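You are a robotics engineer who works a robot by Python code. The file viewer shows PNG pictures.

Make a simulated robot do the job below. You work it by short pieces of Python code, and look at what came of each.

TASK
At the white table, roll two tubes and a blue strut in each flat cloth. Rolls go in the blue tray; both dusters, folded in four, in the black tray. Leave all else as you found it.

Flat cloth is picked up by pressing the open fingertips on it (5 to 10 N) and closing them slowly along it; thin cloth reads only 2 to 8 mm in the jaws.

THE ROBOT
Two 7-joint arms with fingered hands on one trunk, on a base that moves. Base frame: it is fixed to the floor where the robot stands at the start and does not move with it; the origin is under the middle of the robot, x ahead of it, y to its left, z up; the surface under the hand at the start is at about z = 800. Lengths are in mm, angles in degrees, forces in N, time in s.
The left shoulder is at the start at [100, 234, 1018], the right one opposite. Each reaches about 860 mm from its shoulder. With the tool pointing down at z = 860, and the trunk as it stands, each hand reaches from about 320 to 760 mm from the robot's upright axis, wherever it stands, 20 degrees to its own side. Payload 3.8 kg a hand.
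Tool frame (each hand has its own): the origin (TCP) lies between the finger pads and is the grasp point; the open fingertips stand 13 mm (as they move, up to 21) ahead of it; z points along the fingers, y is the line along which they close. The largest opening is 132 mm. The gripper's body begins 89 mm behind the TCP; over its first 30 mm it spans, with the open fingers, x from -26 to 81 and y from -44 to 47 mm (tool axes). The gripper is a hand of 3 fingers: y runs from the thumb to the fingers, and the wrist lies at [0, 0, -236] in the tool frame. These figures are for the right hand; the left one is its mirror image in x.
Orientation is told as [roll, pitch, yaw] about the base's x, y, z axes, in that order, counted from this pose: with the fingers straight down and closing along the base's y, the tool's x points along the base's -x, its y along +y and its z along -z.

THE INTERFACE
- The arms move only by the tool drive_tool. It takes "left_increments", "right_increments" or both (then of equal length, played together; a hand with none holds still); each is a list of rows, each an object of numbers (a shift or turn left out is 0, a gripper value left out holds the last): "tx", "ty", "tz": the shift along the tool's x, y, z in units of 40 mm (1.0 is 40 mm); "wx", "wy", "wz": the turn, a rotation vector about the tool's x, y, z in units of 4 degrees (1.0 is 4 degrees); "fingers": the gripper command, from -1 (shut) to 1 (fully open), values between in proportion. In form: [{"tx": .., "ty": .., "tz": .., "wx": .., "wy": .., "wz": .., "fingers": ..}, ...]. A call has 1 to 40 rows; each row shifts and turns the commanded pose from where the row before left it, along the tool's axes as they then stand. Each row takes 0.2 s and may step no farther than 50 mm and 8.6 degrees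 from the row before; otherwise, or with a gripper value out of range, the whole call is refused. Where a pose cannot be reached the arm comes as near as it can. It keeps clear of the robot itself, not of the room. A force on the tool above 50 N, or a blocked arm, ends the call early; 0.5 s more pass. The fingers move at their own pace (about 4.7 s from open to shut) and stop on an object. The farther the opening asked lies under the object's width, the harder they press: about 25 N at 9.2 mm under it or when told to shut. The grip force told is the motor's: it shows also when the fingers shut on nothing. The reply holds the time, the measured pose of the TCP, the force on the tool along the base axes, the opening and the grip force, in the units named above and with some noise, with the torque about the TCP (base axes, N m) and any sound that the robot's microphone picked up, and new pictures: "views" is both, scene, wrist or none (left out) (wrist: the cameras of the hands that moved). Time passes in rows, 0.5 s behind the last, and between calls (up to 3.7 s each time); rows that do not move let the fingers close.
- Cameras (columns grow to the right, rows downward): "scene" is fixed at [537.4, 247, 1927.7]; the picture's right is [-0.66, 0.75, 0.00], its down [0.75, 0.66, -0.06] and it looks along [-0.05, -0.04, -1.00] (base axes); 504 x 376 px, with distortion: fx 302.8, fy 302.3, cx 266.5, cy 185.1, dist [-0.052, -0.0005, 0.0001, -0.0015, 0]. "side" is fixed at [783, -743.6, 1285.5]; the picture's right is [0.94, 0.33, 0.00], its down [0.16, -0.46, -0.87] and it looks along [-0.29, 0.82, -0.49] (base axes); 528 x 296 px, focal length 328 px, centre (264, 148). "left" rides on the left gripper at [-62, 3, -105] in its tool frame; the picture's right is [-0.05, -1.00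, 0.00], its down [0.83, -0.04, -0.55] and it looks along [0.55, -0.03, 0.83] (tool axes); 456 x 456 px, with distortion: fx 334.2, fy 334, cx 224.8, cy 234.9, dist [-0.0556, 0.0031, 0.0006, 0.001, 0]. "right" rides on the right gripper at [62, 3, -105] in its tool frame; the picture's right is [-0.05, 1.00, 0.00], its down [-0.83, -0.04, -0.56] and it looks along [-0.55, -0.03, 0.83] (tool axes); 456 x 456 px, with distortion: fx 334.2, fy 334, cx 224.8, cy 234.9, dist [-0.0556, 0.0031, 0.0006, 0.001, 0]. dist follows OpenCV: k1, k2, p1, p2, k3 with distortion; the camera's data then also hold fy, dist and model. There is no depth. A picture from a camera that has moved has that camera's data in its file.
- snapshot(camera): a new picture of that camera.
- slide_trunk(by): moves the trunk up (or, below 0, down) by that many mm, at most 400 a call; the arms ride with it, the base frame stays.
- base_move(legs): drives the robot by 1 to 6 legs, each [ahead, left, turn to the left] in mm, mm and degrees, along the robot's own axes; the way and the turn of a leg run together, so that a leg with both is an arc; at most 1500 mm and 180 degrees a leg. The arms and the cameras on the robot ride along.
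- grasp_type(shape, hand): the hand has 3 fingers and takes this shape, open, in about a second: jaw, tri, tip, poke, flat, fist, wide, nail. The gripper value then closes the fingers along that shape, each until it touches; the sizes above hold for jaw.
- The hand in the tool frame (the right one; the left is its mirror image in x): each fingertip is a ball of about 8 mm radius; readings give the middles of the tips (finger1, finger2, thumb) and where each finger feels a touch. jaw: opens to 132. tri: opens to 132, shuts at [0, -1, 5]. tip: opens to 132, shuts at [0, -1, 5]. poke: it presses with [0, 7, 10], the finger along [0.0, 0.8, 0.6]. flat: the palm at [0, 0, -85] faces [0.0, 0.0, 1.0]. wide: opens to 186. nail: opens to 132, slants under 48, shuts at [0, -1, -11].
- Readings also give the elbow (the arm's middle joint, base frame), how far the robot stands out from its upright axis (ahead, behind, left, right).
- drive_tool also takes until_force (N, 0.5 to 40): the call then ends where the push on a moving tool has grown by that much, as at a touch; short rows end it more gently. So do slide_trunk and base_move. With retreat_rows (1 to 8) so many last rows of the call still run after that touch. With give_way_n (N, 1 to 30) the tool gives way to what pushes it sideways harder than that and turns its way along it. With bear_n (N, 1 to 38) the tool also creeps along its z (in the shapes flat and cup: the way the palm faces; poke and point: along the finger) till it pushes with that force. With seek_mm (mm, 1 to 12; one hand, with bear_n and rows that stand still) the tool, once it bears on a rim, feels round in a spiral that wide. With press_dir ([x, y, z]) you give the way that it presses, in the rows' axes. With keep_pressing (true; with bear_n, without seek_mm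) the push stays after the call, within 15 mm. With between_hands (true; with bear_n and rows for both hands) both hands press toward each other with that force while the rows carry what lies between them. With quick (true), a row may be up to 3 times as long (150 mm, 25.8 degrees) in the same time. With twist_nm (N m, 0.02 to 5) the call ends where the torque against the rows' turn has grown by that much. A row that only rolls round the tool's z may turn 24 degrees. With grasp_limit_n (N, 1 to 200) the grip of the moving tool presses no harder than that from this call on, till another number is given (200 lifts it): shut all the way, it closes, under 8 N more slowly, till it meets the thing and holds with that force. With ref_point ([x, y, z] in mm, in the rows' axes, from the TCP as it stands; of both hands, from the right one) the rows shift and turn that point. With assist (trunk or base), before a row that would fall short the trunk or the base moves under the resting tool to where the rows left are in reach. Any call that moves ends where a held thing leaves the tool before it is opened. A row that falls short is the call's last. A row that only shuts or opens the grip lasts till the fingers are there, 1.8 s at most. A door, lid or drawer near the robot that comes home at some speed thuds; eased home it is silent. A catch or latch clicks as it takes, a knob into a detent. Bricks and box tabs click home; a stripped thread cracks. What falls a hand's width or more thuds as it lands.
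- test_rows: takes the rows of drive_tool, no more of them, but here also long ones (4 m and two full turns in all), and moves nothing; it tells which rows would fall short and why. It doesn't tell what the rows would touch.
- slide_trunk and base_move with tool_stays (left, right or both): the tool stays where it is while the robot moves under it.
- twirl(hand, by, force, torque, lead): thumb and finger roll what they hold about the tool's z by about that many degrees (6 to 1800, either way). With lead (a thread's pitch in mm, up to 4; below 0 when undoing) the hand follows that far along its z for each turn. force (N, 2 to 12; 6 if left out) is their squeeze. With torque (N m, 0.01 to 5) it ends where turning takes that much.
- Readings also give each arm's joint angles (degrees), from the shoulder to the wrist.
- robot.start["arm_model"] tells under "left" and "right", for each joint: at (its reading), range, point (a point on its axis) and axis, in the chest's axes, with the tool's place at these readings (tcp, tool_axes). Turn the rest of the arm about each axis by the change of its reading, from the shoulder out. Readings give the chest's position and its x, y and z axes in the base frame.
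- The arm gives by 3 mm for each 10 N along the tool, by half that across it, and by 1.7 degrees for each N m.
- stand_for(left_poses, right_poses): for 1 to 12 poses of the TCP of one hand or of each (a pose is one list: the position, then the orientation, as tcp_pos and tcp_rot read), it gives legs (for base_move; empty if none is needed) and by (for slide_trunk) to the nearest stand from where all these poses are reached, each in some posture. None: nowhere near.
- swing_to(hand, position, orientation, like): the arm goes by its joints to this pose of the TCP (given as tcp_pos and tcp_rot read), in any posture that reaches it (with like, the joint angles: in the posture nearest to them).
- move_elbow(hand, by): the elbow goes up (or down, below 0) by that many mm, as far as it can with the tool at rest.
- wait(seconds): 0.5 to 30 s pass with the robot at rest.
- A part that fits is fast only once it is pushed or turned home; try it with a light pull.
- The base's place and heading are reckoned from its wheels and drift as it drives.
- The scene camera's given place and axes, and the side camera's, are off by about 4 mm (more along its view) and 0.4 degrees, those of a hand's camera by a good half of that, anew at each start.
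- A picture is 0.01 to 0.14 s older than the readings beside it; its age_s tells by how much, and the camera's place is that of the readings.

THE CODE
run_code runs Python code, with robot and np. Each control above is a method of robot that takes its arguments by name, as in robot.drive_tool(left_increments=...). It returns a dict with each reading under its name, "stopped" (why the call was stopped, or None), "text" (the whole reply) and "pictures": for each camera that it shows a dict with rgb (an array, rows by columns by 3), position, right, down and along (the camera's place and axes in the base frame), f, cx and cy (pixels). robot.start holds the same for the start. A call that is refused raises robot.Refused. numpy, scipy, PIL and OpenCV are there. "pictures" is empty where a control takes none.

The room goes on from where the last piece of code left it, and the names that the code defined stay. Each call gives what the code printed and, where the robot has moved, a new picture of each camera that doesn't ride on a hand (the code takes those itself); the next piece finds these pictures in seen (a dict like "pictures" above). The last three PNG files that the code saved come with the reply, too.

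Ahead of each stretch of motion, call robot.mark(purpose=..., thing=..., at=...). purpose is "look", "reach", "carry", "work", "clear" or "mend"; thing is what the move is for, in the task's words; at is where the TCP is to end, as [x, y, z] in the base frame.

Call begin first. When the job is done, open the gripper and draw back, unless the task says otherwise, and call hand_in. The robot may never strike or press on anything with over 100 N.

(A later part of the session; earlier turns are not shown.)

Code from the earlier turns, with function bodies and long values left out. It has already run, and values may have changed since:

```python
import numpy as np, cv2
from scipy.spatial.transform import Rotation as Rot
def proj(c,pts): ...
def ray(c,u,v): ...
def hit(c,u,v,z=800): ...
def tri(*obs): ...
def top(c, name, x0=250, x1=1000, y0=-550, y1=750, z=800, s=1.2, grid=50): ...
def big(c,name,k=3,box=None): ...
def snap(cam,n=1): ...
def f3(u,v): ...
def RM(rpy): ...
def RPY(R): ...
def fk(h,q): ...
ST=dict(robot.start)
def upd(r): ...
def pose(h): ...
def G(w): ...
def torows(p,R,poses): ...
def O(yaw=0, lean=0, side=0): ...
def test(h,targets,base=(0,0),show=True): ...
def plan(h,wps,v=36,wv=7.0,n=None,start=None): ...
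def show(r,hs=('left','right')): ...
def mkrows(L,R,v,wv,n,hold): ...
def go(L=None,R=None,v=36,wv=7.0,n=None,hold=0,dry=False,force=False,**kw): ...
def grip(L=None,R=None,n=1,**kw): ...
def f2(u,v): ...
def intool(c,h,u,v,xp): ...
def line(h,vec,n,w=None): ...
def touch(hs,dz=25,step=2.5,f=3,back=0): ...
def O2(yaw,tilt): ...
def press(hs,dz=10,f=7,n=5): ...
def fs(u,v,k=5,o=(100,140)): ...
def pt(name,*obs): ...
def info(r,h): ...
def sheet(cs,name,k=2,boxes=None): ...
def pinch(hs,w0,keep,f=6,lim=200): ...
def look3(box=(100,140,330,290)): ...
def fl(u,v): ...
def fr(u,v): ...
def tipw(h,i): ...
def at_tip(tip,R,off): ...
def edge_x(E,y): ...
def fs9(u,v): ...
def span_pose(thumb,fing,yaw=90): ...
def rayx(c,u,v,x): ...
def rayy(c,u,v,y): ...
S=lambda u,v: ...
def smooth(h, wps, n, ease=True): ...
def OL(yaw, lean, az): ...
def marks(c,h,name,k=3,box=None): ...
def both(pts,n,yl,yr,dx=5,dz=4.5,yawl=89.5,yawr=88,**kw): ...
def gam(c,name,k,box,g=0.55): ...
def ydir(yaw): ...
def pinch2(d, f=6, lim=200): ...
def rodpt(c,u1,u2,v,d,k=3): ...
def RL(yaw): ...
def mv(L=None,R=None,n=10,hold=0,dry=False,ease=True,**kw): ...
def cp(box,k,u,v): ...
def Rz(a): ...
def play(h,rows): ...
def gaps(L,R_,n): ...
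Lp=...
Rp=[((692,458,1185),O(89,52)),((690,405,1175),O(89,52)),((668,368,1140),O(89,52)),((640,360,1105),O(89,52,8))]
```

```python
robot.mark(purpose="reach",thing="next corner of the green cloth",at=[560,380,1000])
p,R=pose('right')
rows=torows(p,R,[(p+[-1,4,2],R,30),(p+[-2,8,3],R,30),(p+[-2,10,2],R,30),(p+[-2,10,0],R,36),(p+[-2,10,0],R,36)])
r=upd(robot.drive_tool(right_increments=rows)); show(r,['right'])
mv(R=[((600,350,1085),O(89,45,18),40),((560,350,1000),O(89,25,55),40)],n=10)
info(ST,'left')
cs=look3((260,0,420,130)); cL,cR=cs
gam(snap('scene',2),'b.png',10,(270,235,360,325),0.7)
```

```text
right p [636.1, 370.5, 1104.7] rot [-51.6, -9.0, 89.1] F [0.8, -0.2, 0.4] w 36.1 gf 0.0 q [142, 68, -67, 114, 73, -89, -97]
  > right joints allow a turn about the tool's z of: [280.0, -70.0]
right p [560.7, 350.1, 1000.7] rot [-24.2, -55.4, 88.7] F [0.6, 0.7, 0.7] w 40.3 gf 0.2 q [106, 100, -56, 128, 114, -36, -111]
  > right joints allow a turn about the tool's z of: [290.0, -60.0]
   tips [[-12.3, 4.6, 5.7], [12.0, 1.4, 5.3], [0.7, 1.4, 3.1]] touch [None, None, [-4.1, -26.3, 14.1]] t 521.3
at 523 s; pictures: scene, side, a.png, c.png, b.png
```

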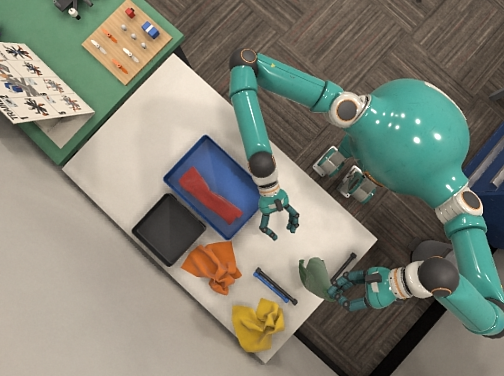

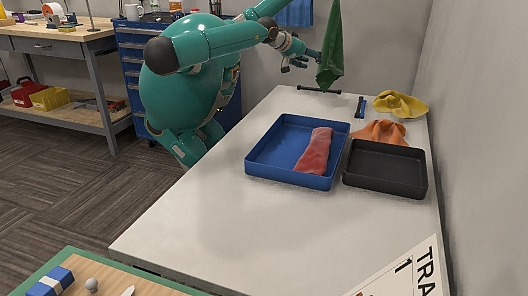

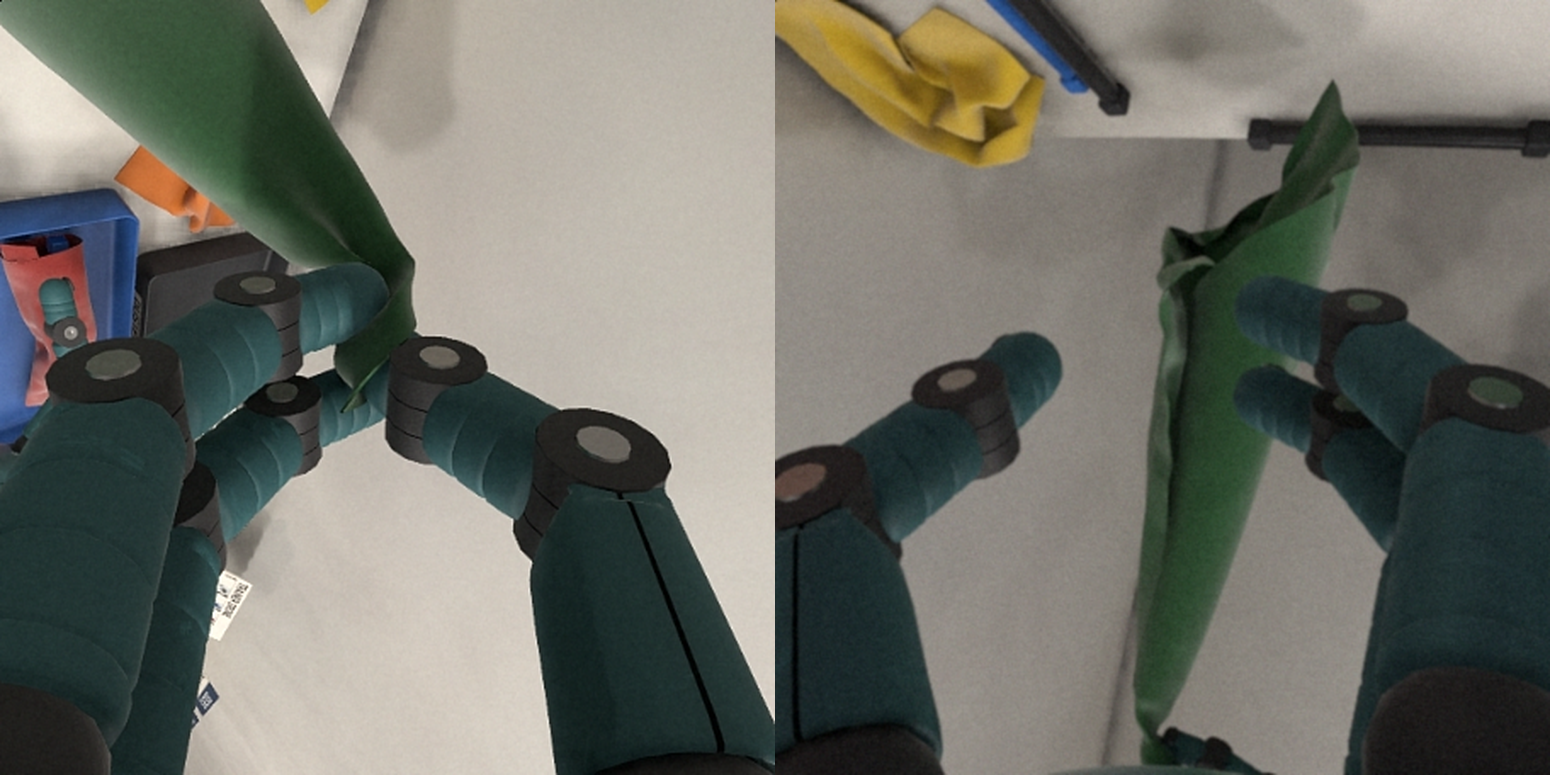

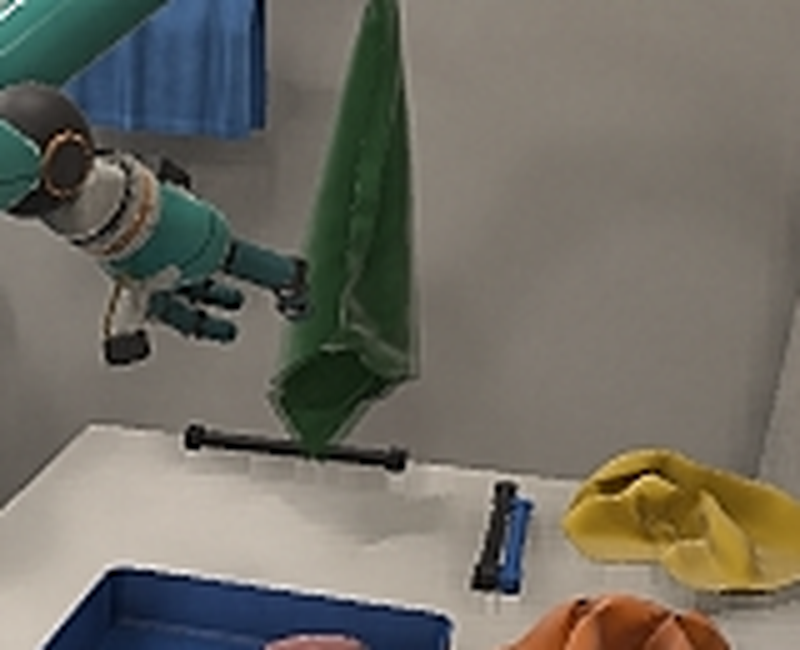

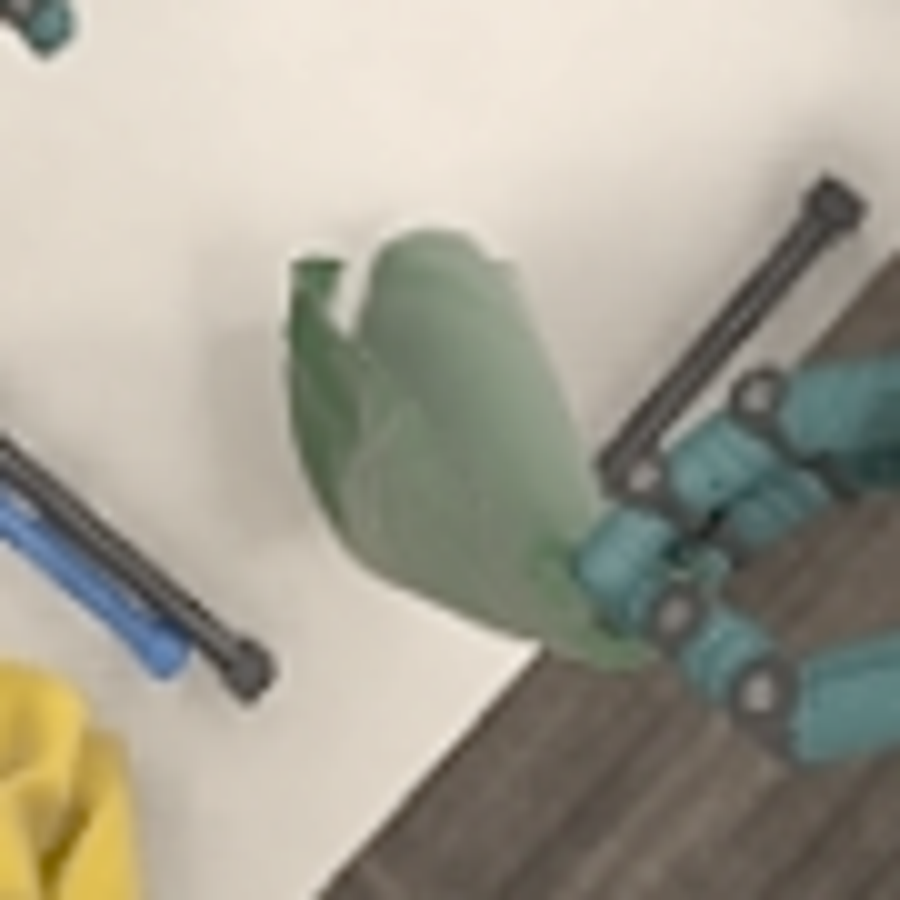

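```python
cC=snap('scene',2); cS=snap('side',2); cR=snap('right')
gam(cR,'a.png',8,(200,100,330,260),0.55); gam(cS,'c.png',16,(305,45,355,100),0.55)
cC2=dict(cC); cC2['position']=cC['position']+[-6,9,3]
T=pt('tip',(cR,*fr(1214,262)),(cC2,*cp((270,235),10,343,262)))
T1=pt('fold',(cR,*fr(1160,272)),(cC2,*cp((270,235),10,292,262)))
print(np.linalg.norm(T-pose('left')[0]), (proj(cS,T)-(305,45)+.5)*16,(proj(cS,T1)-(305,45)+.5)*16)
```

```text
tip [593.1 467.5 946.9] [2.6 2.6]
fold [605.9 451.3 957.6] [5.9 5.9]
257.8666892533083 [318.12160766 384.96885301] [365.88877297 362.60351603]
at 527 s; pictures: a.png, c.png
```

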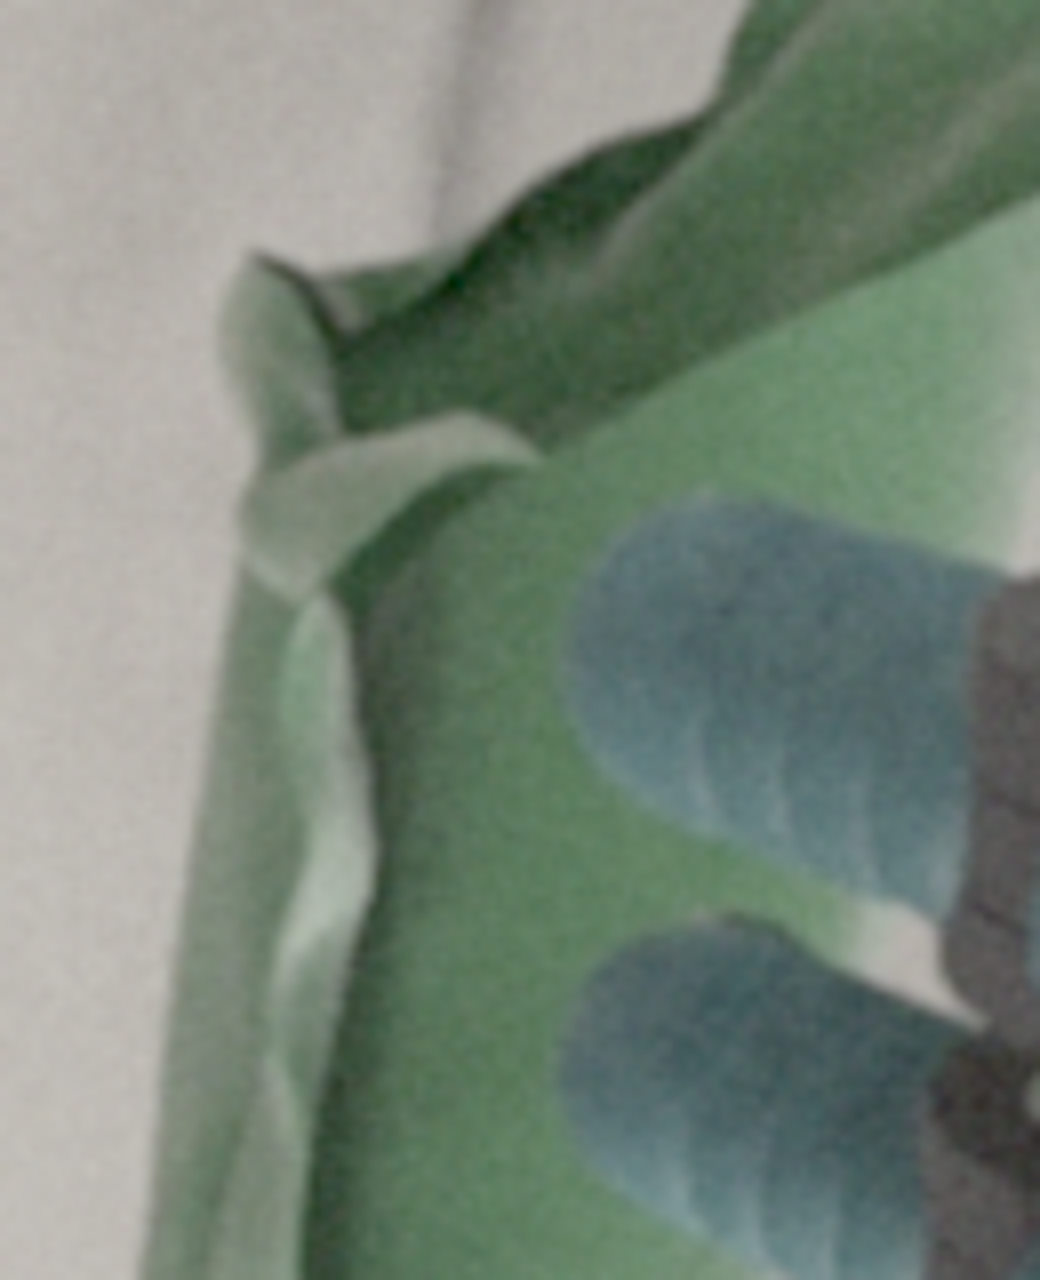

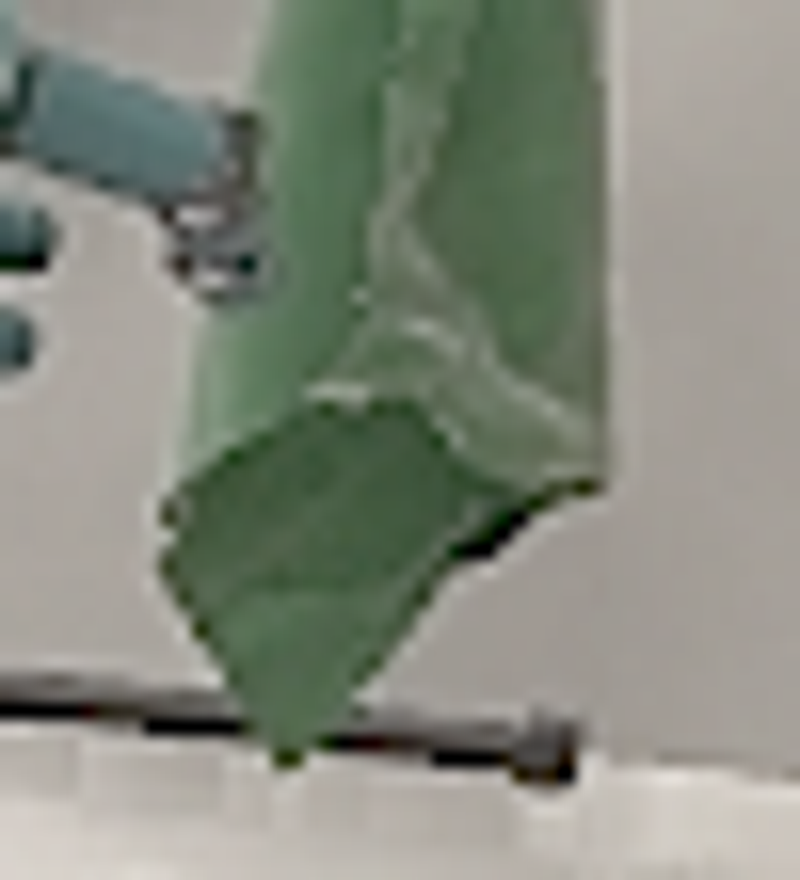

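```python
cR0=cR
Rr=Rz(-35)@O(90,0,75)
Tg=np.array([603,459,966.])
mv(R=[(Tg-Rr[:,2]*52,Rr,32)],n=7)
cs=look3((260,0,420,130)); cL,cR=cs
cC=snap('scene',2); gam(cC,'b.png',12,(275,225,345,295),0.7)
```

```text
right p [573.8, 416.9, 978.7] rot [0.8, -74.6, 54.3] F [0.4, 0.8, 1.4] w 30.9 gf 0.1 q [95, 89, -54, 136, 50, -22, -40]
  > right joints allow a turn about the tool's z of: [280.0, -230.0]
at 529 s; pictures: scene, side, a.png, c.png, b.png
```

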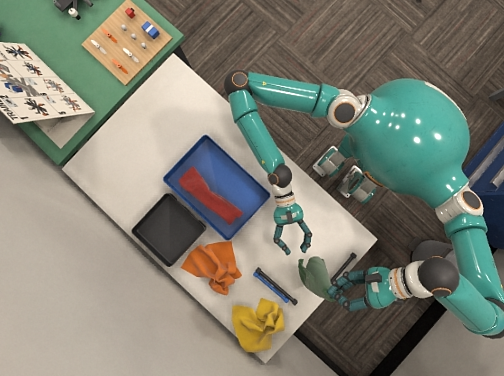

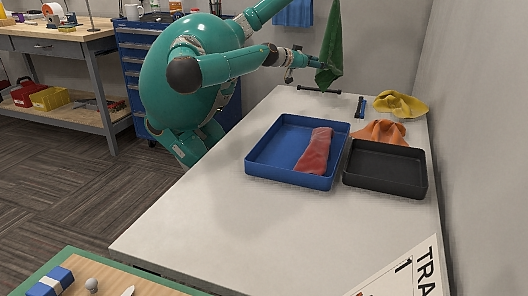

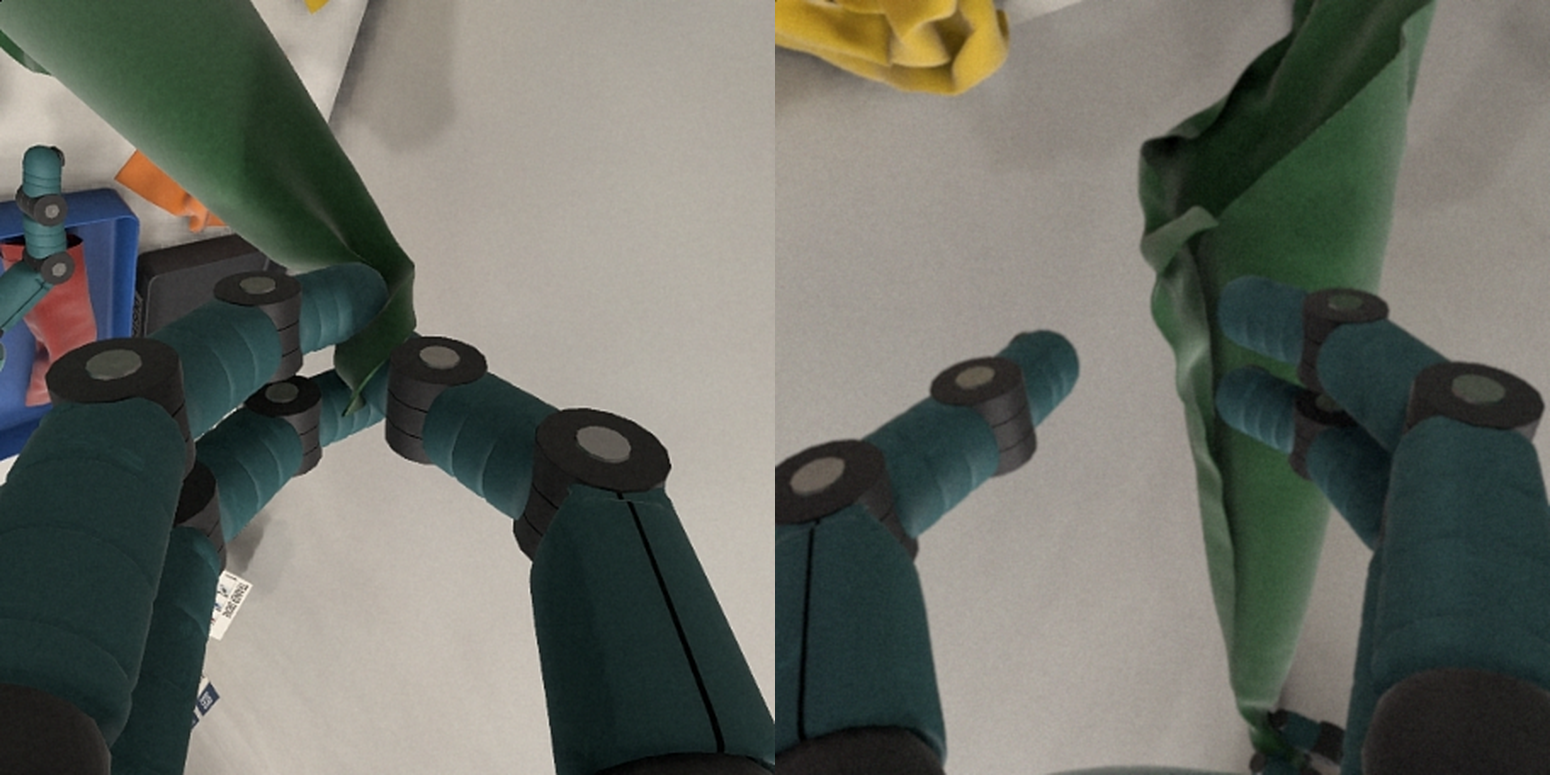

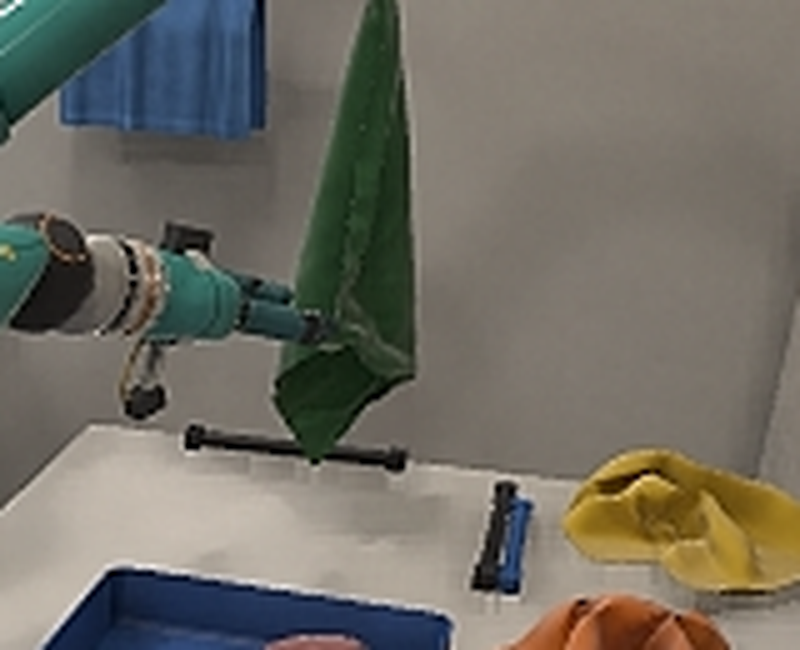

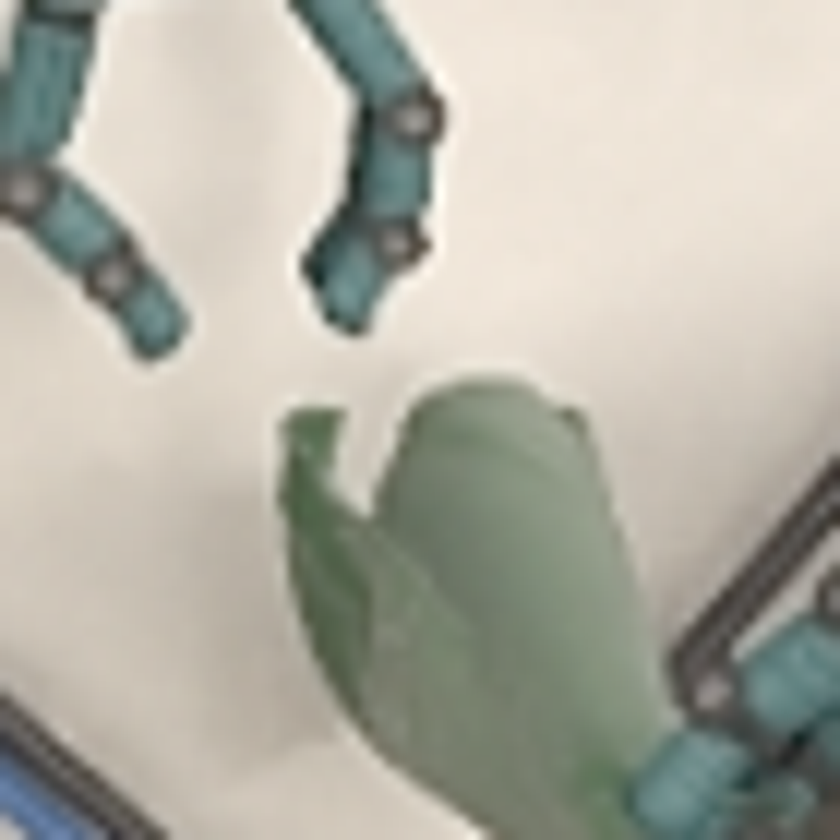

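```python
p,R=pose('right'); b0=(200,100)
for nm,a,b in [('tip',(545,462),(1219,221)),('low',(460,412),(1198,206)),('knee',(300,598),(1158,272)),('left',(240,520),(1140,245)),('bottom fold',(255,250),(1145,141))]:
    q=pt(nm,(cR0,*cp(b0,8,*a)),(cR,*fr(*b))); print('    tool',(R.T@(q-p)).round(1))
gam(cR,'a.png',8,(170,50,300,240),0.55)
```

```text
tip [588.3 468.9 948.4] [0.4 0.4]
    tool [15.8 17.8 57.2]
low [598.9 474.3 943.6] [0.8 0.8]
    tool [17.6 12.2 68.6]
knee [609.2 467.6 963.2] [0.2 0.2]
    tool [-1.5 -0.  63.8]
left [619.2 472.5 955.5] [0.4 0.4]
    tool [ 3.4 -5.4 75.2]
bottom fold [636.7 501.7 920.3] [0.4 0.4]
    tool [ 28.3  -3.2 117.3]
at 529 s; pictures: a.png
```

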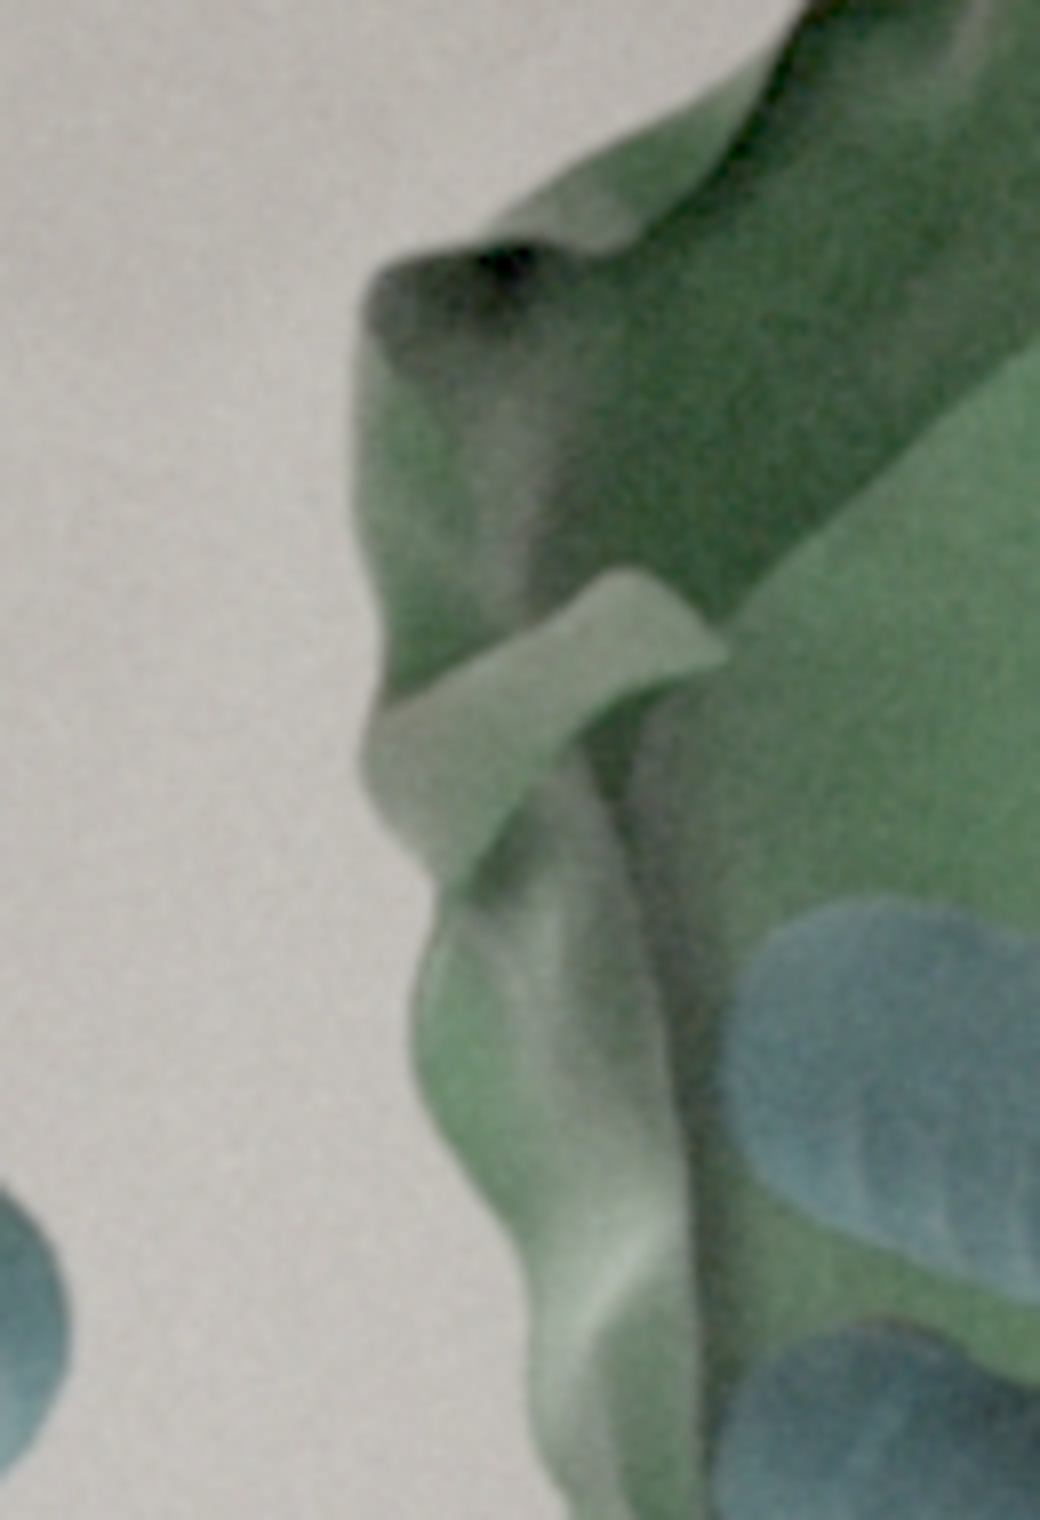

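```python
mv(R=[(p+R@np.array([-6,0,35]),R,28),(p+R@np.array([-8,0,80]),R,28)],n=7)
cs=look3((290,20,400,110)); cL,cR=cs
cC=snap('scene',2); gam(cC,'b.png',12,(275,225,345,295),0.7)
```

```text
right p [618.9, 482.2, 965.5] rot [0.5, -74.6, 54.6] F [0.2, 0.2, 1.3] w 29.0 gf 0.0 q [100, 72, -59, 125, 44, -29, -40]
  > right joints allow a turn about the tool's z of: [300.0, -250.0]
at 532 s; pictures: scene, side, a.png, c.png, b.png
```

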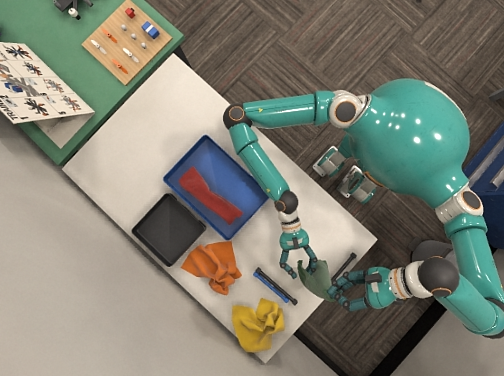

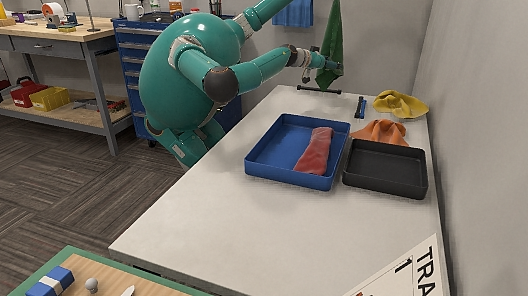

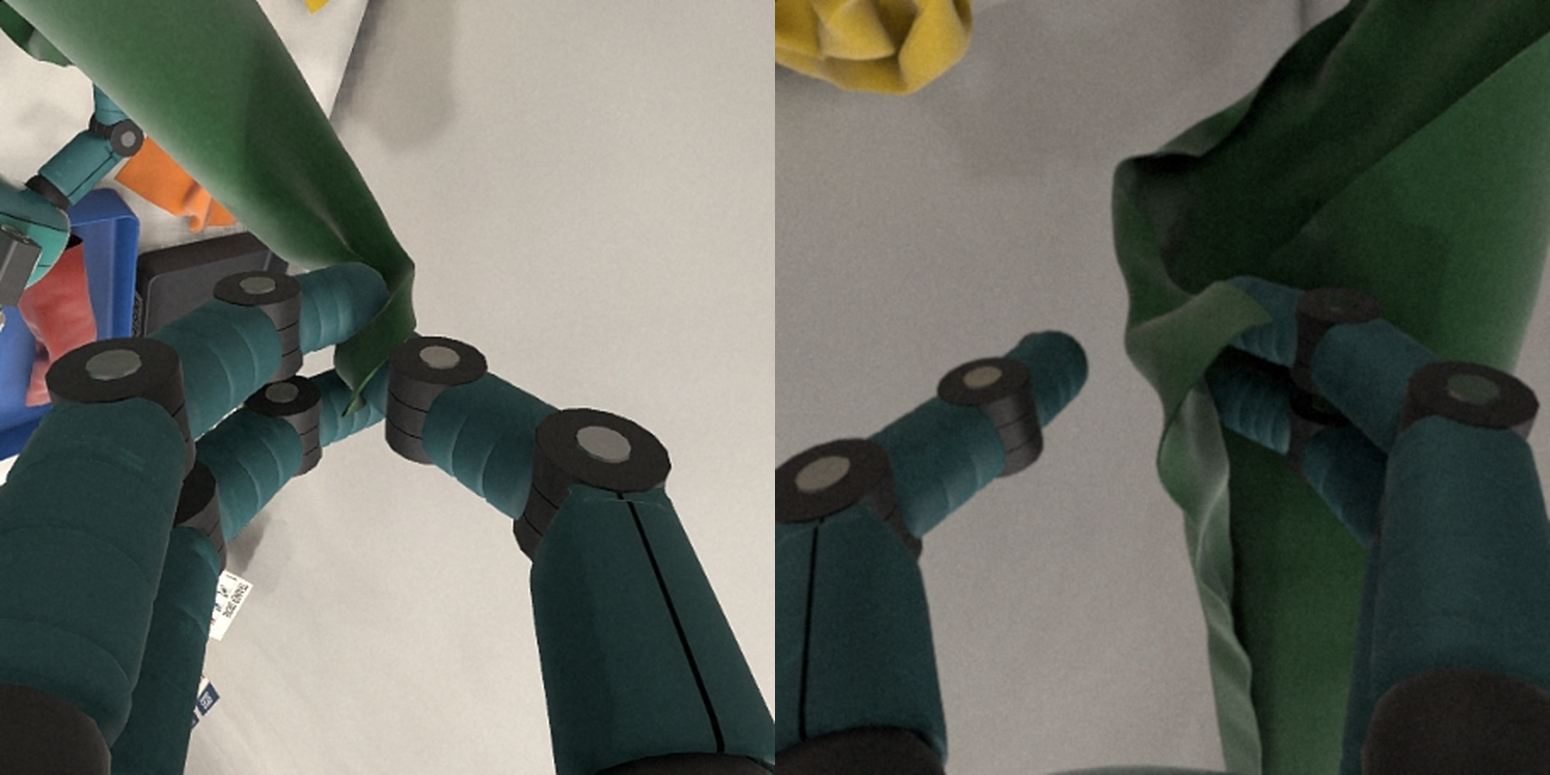

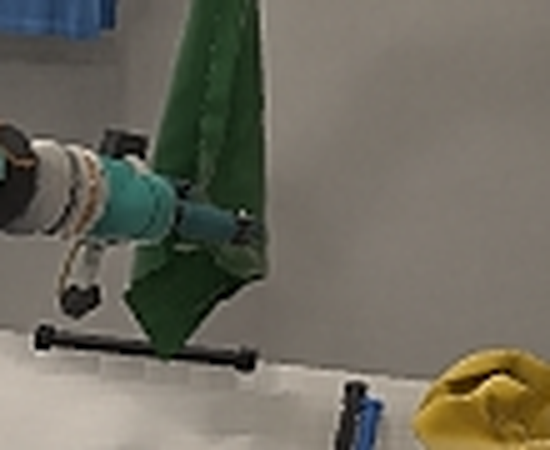

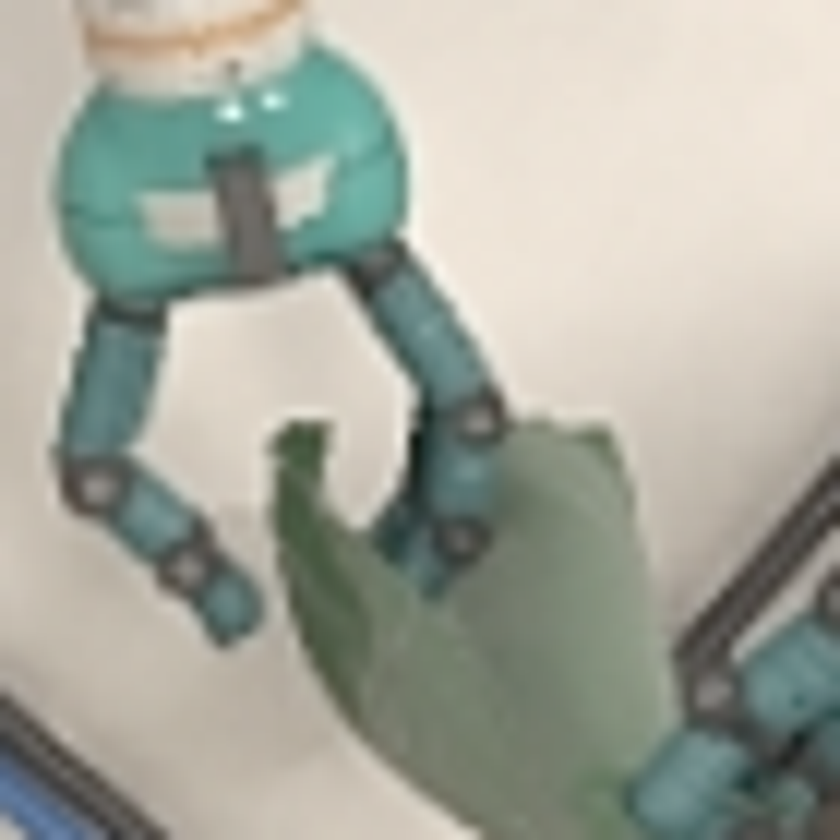

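```python
r=upd(robot.drive_tool(right_increments=[{'fingers':-1,'tz':-1.5/40}]*2+[{'fingers':-1}]*6,grasp_limit_n=200)); show(r,['right']); info(r,'right')
cs=look3((290,20,400,110)); cL,cR=cs
cC=snap('scene',2); gam(cC,'b.png',12,(275,225,345,295),0.7)
```

```text
right p [617.8, 480.2, 966.5] rot [0.6, -74.6, 54.5] F [0.5, 0.5, 1.3] w 0.0 gf 25.3 q [100, 72, -58, 126, 44, -29, -40]
  > right joints allow a turn about the tool's z of: [300.0, -250.0]
   tips [[12.4, 3.0, 6.2], [-12.1, 4.1, 4.7], [0.2, -4.4, 4.7]] touch None t 533.9
at 536 s; pictures: scene, side, a.png, c.png, b.png
```

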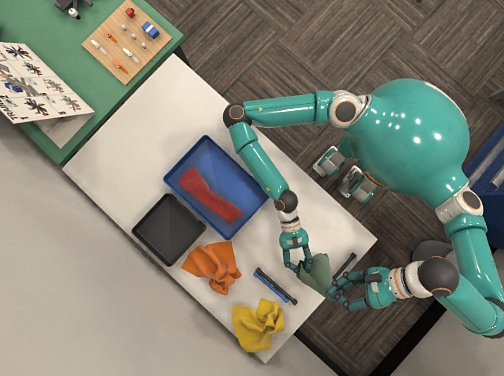

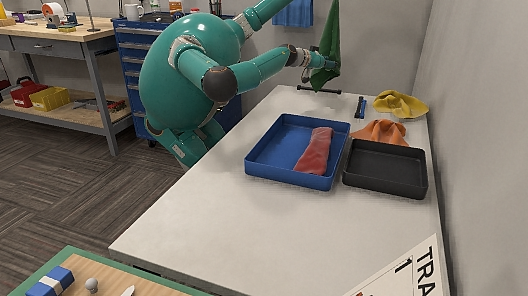

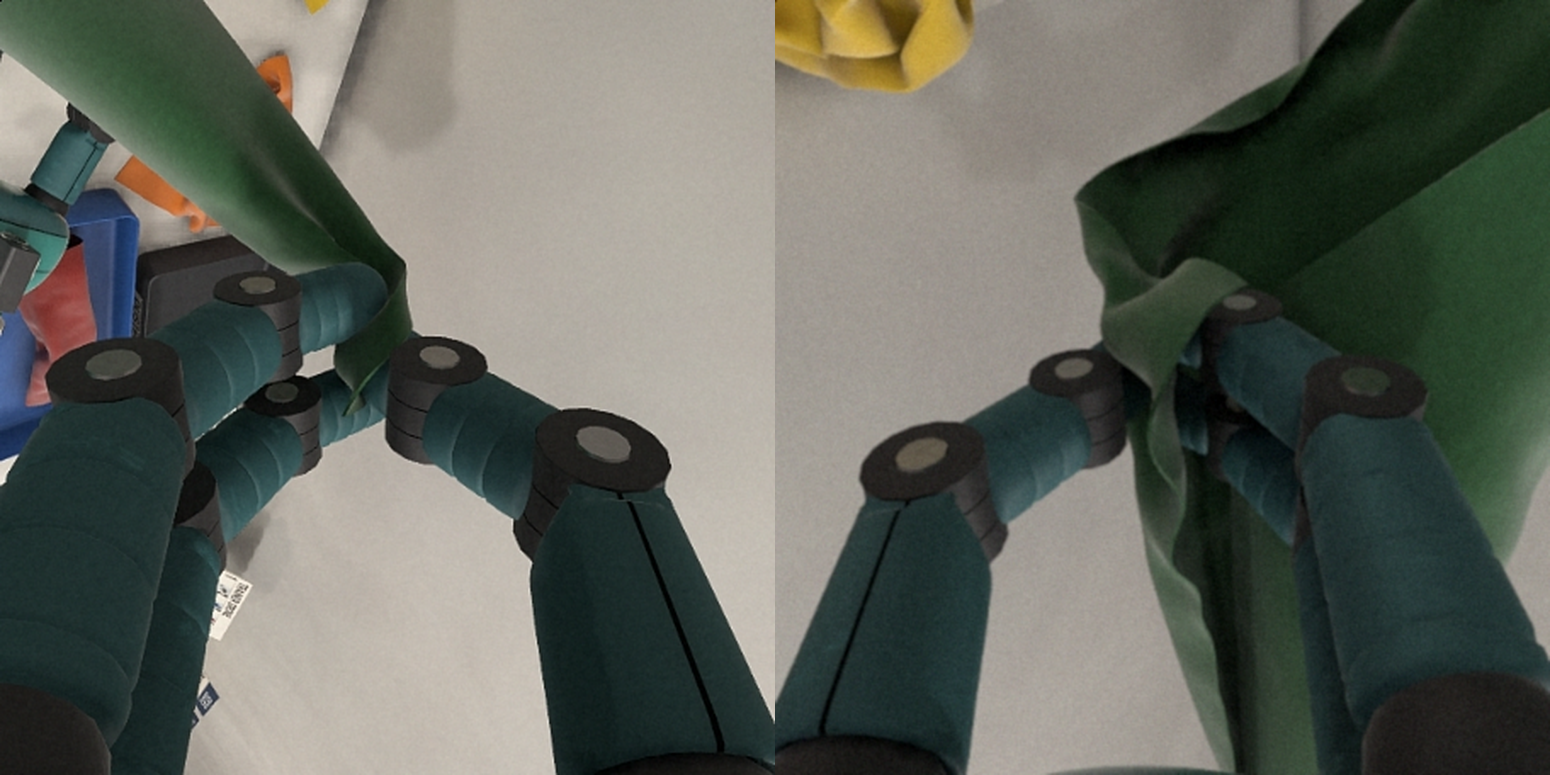

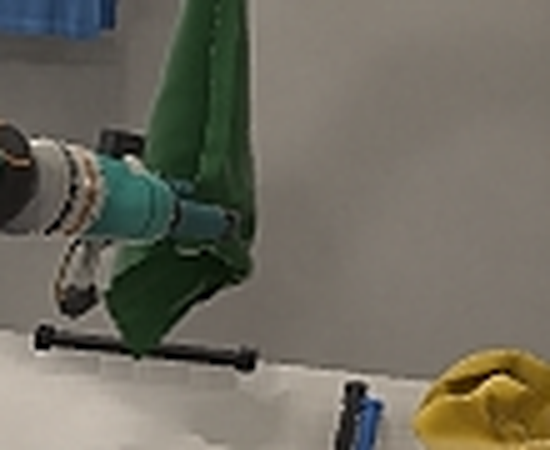

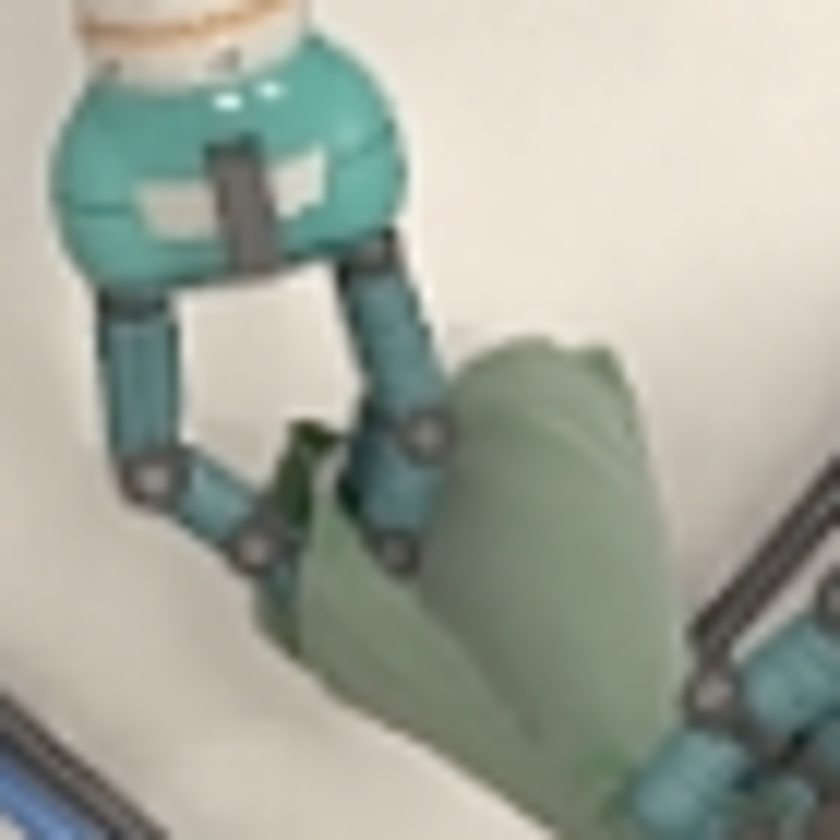

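```python
from scipy.spatial.transform import Slerp
LR=np.array([6,-4,5.5])
def mix(A,B,t): return Slerp([0,1],Rot.from_matrix([A,B]))(t).as_matrix()
def pair(Ls,Rs,dry=False,**kw):
    # Ls,Rs: equal-length lists of (pos,R,w)
    a={'left_increments':torows(*pose('left'),Ls),'right_increments':torows(*pose('right'),Rs)}
    mx=[(round(max(np.linalg.norm([r.get(k,0) for k in('tx','ty','tz')])*40 for r in v),1),round(max(np.linalg.norm([r.get(k,0) for k in('wx','wy','wz')])*4 for r in v),1)) for v in a.values()]
    t=robot.test_rows(**a)['text']
    if dry or 'fall short' in t:
        print(mx,t if 'short' in t else t.split('\n')[0])
        if not dry: raise RuntimeError('short')
        return
    r=upd(robot.drive_tool(**a,**kw)); show(r); return r
def ez(n): 
    t=np.arange(1,n+1)/n; return 0.5*t+0.5*(t*t*(3-2*t))
pl,Rl0=pose('left'); pr,Rr0=pose('right')
d0=pr-LR-pl; g0=np.linalg.norm(d0); d0/=g0; d1=np.array([0,-1.,0]); print(g0)
Ls=[];Rs=[]
for t in ez(18):
    a=pl+(np.array([655,580,1155])-pl)*t
    om=np.arccos(d0@d1); d=(np.sin((1-t)*om)*d0+np.sin(t*om)*d1)/np.sin(om)
    g=218+(g0-218)*max(0,1-t*5)
    Ls.append((a,mix(Rl0,O(90,45,-20),t),None)); Rs.append((a+LR+d*g,mix(Rr0,O(90,45,15),t),None))
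robot.mark(purpose="mend",thing="green cloth, spread between both hands",at=[655,580,1155])
pair(Ls,Rs)
info(ST,'left'); info(ST,'right')
cs=look3((260,0,420,130))
```

```text
242.4565321866994
left p [655.3, 580.1, 1154.7] rot [-45.0, 19.9, 90.1] F [0.0, 0.2, 0.1] w 0.0 gf 24.9 q [145, 70, -66, 100, -94, 82, 74]
right p [660.5, 357.6, 1159.9] rot [-45.2, -15.2, 89.9] F [0.4, 0.3, 0.1] w 0.0 gf 24.9 q [149, 69, -71, 97, 86, -84, -109]
  > left joints allow a turn about the tool's z of: [240.0, -100.0]
  > right joints allow a turn about the tool's z of: [280.0, -60.0]
   tips [[-12.3, 4.6, 5.7], [12.0, 1.4, 5.3], [0.7, 1.4, 3.1]] touch [None, None, [-4.1, -26.3, 14.1]] t 540.4
   tips [[12.4, 0.0, 5.1], [-11.8, 3.8, 6.2], [-0.9, -1.9, 4.1]] touch [None, None, [-5.2, -57.8, 13.3]] t 540.4
at 542 s; pictures: scene, side, a.png, c.png
```

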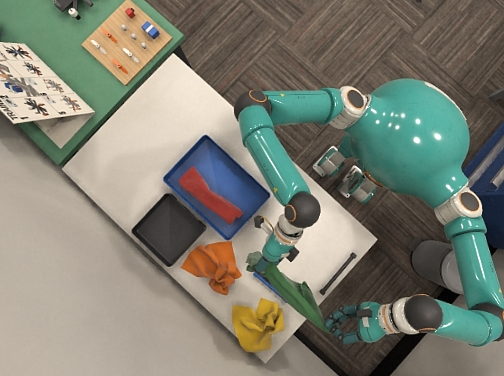

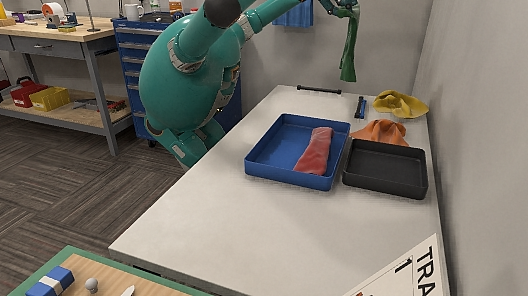

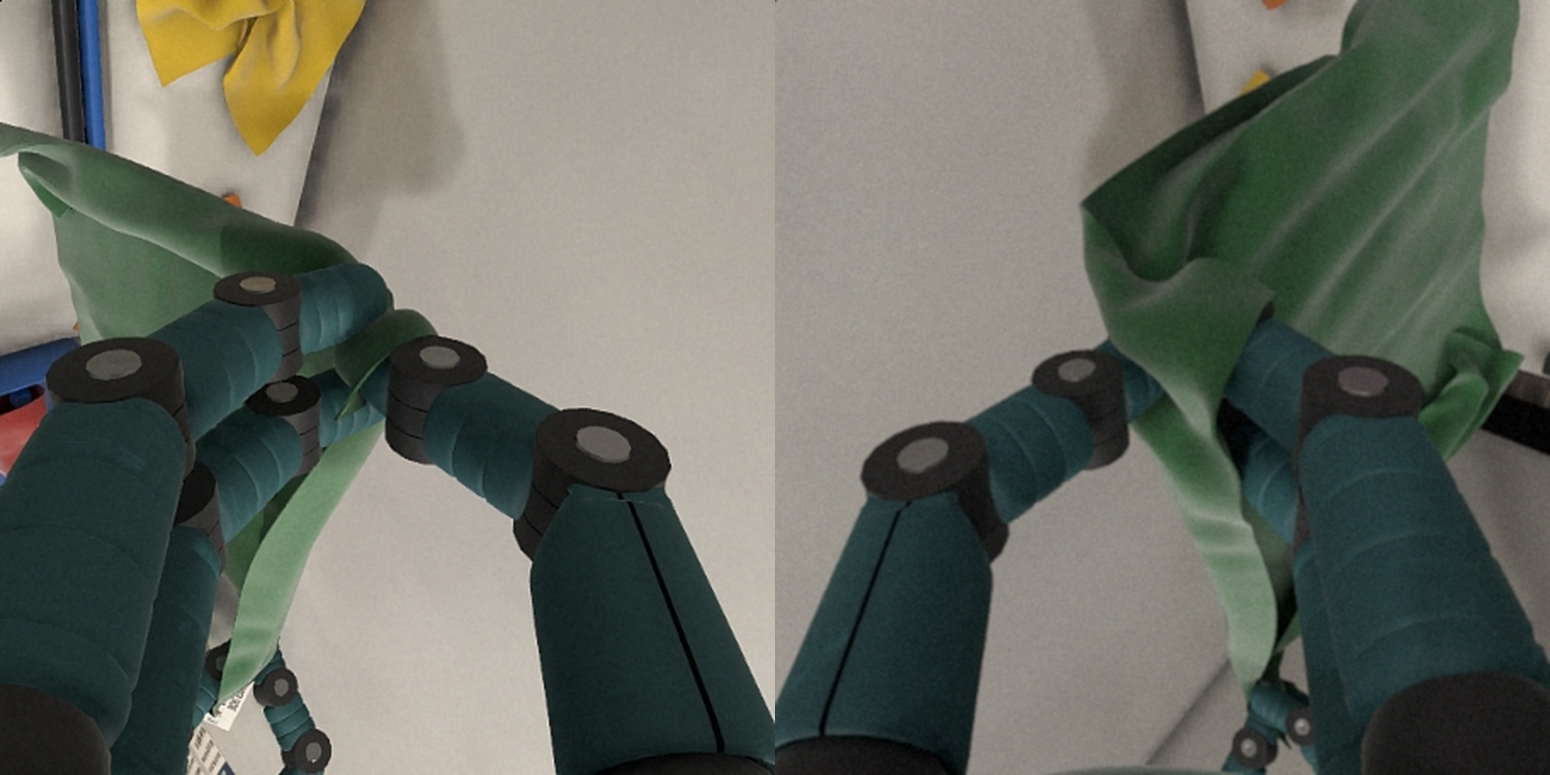

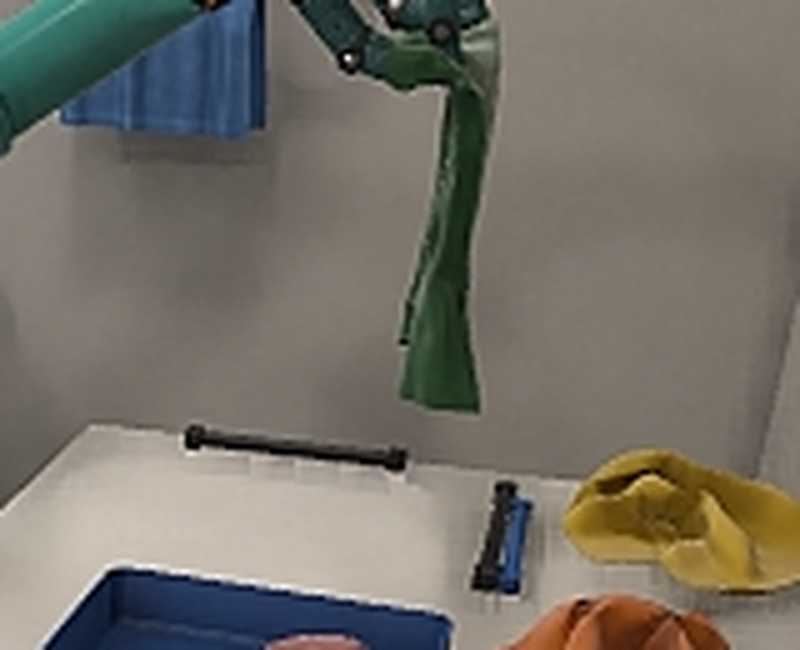

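```python
cS=snap('side',2); cL,cR=cs; cC=snap('scene',2)
for uv in [(478,411),(402,395),(404,343)]:
    for y in (320,350,580):
        r=ray(cS,*cp((260,0),5,*uv)); q=cS['position']+r*(y-cS['position'][1])/r[1]; print(uv,q.round())
gam(cC,'b.png',10,(240,240,350,345),0.7); gam(cR,'a.png',3,(0,0,456,456),0.7)
```

```text
(478, 411) [719. 320. 955.]
(478, 411) [717. 350. 946.]
(478, 411) [703. 580. 874.]
(402, 395) [670. 320. 960.]
(402, 395) [666. 350. 951.]
(402, 395) [642. 580. 881.]
(404, 343) [667. 320. 994.]
(404, 343) [664. 350. 986.]
(404, 343) [639. 580. 923.]
at 547 s; pictures: b.png, a.png
```

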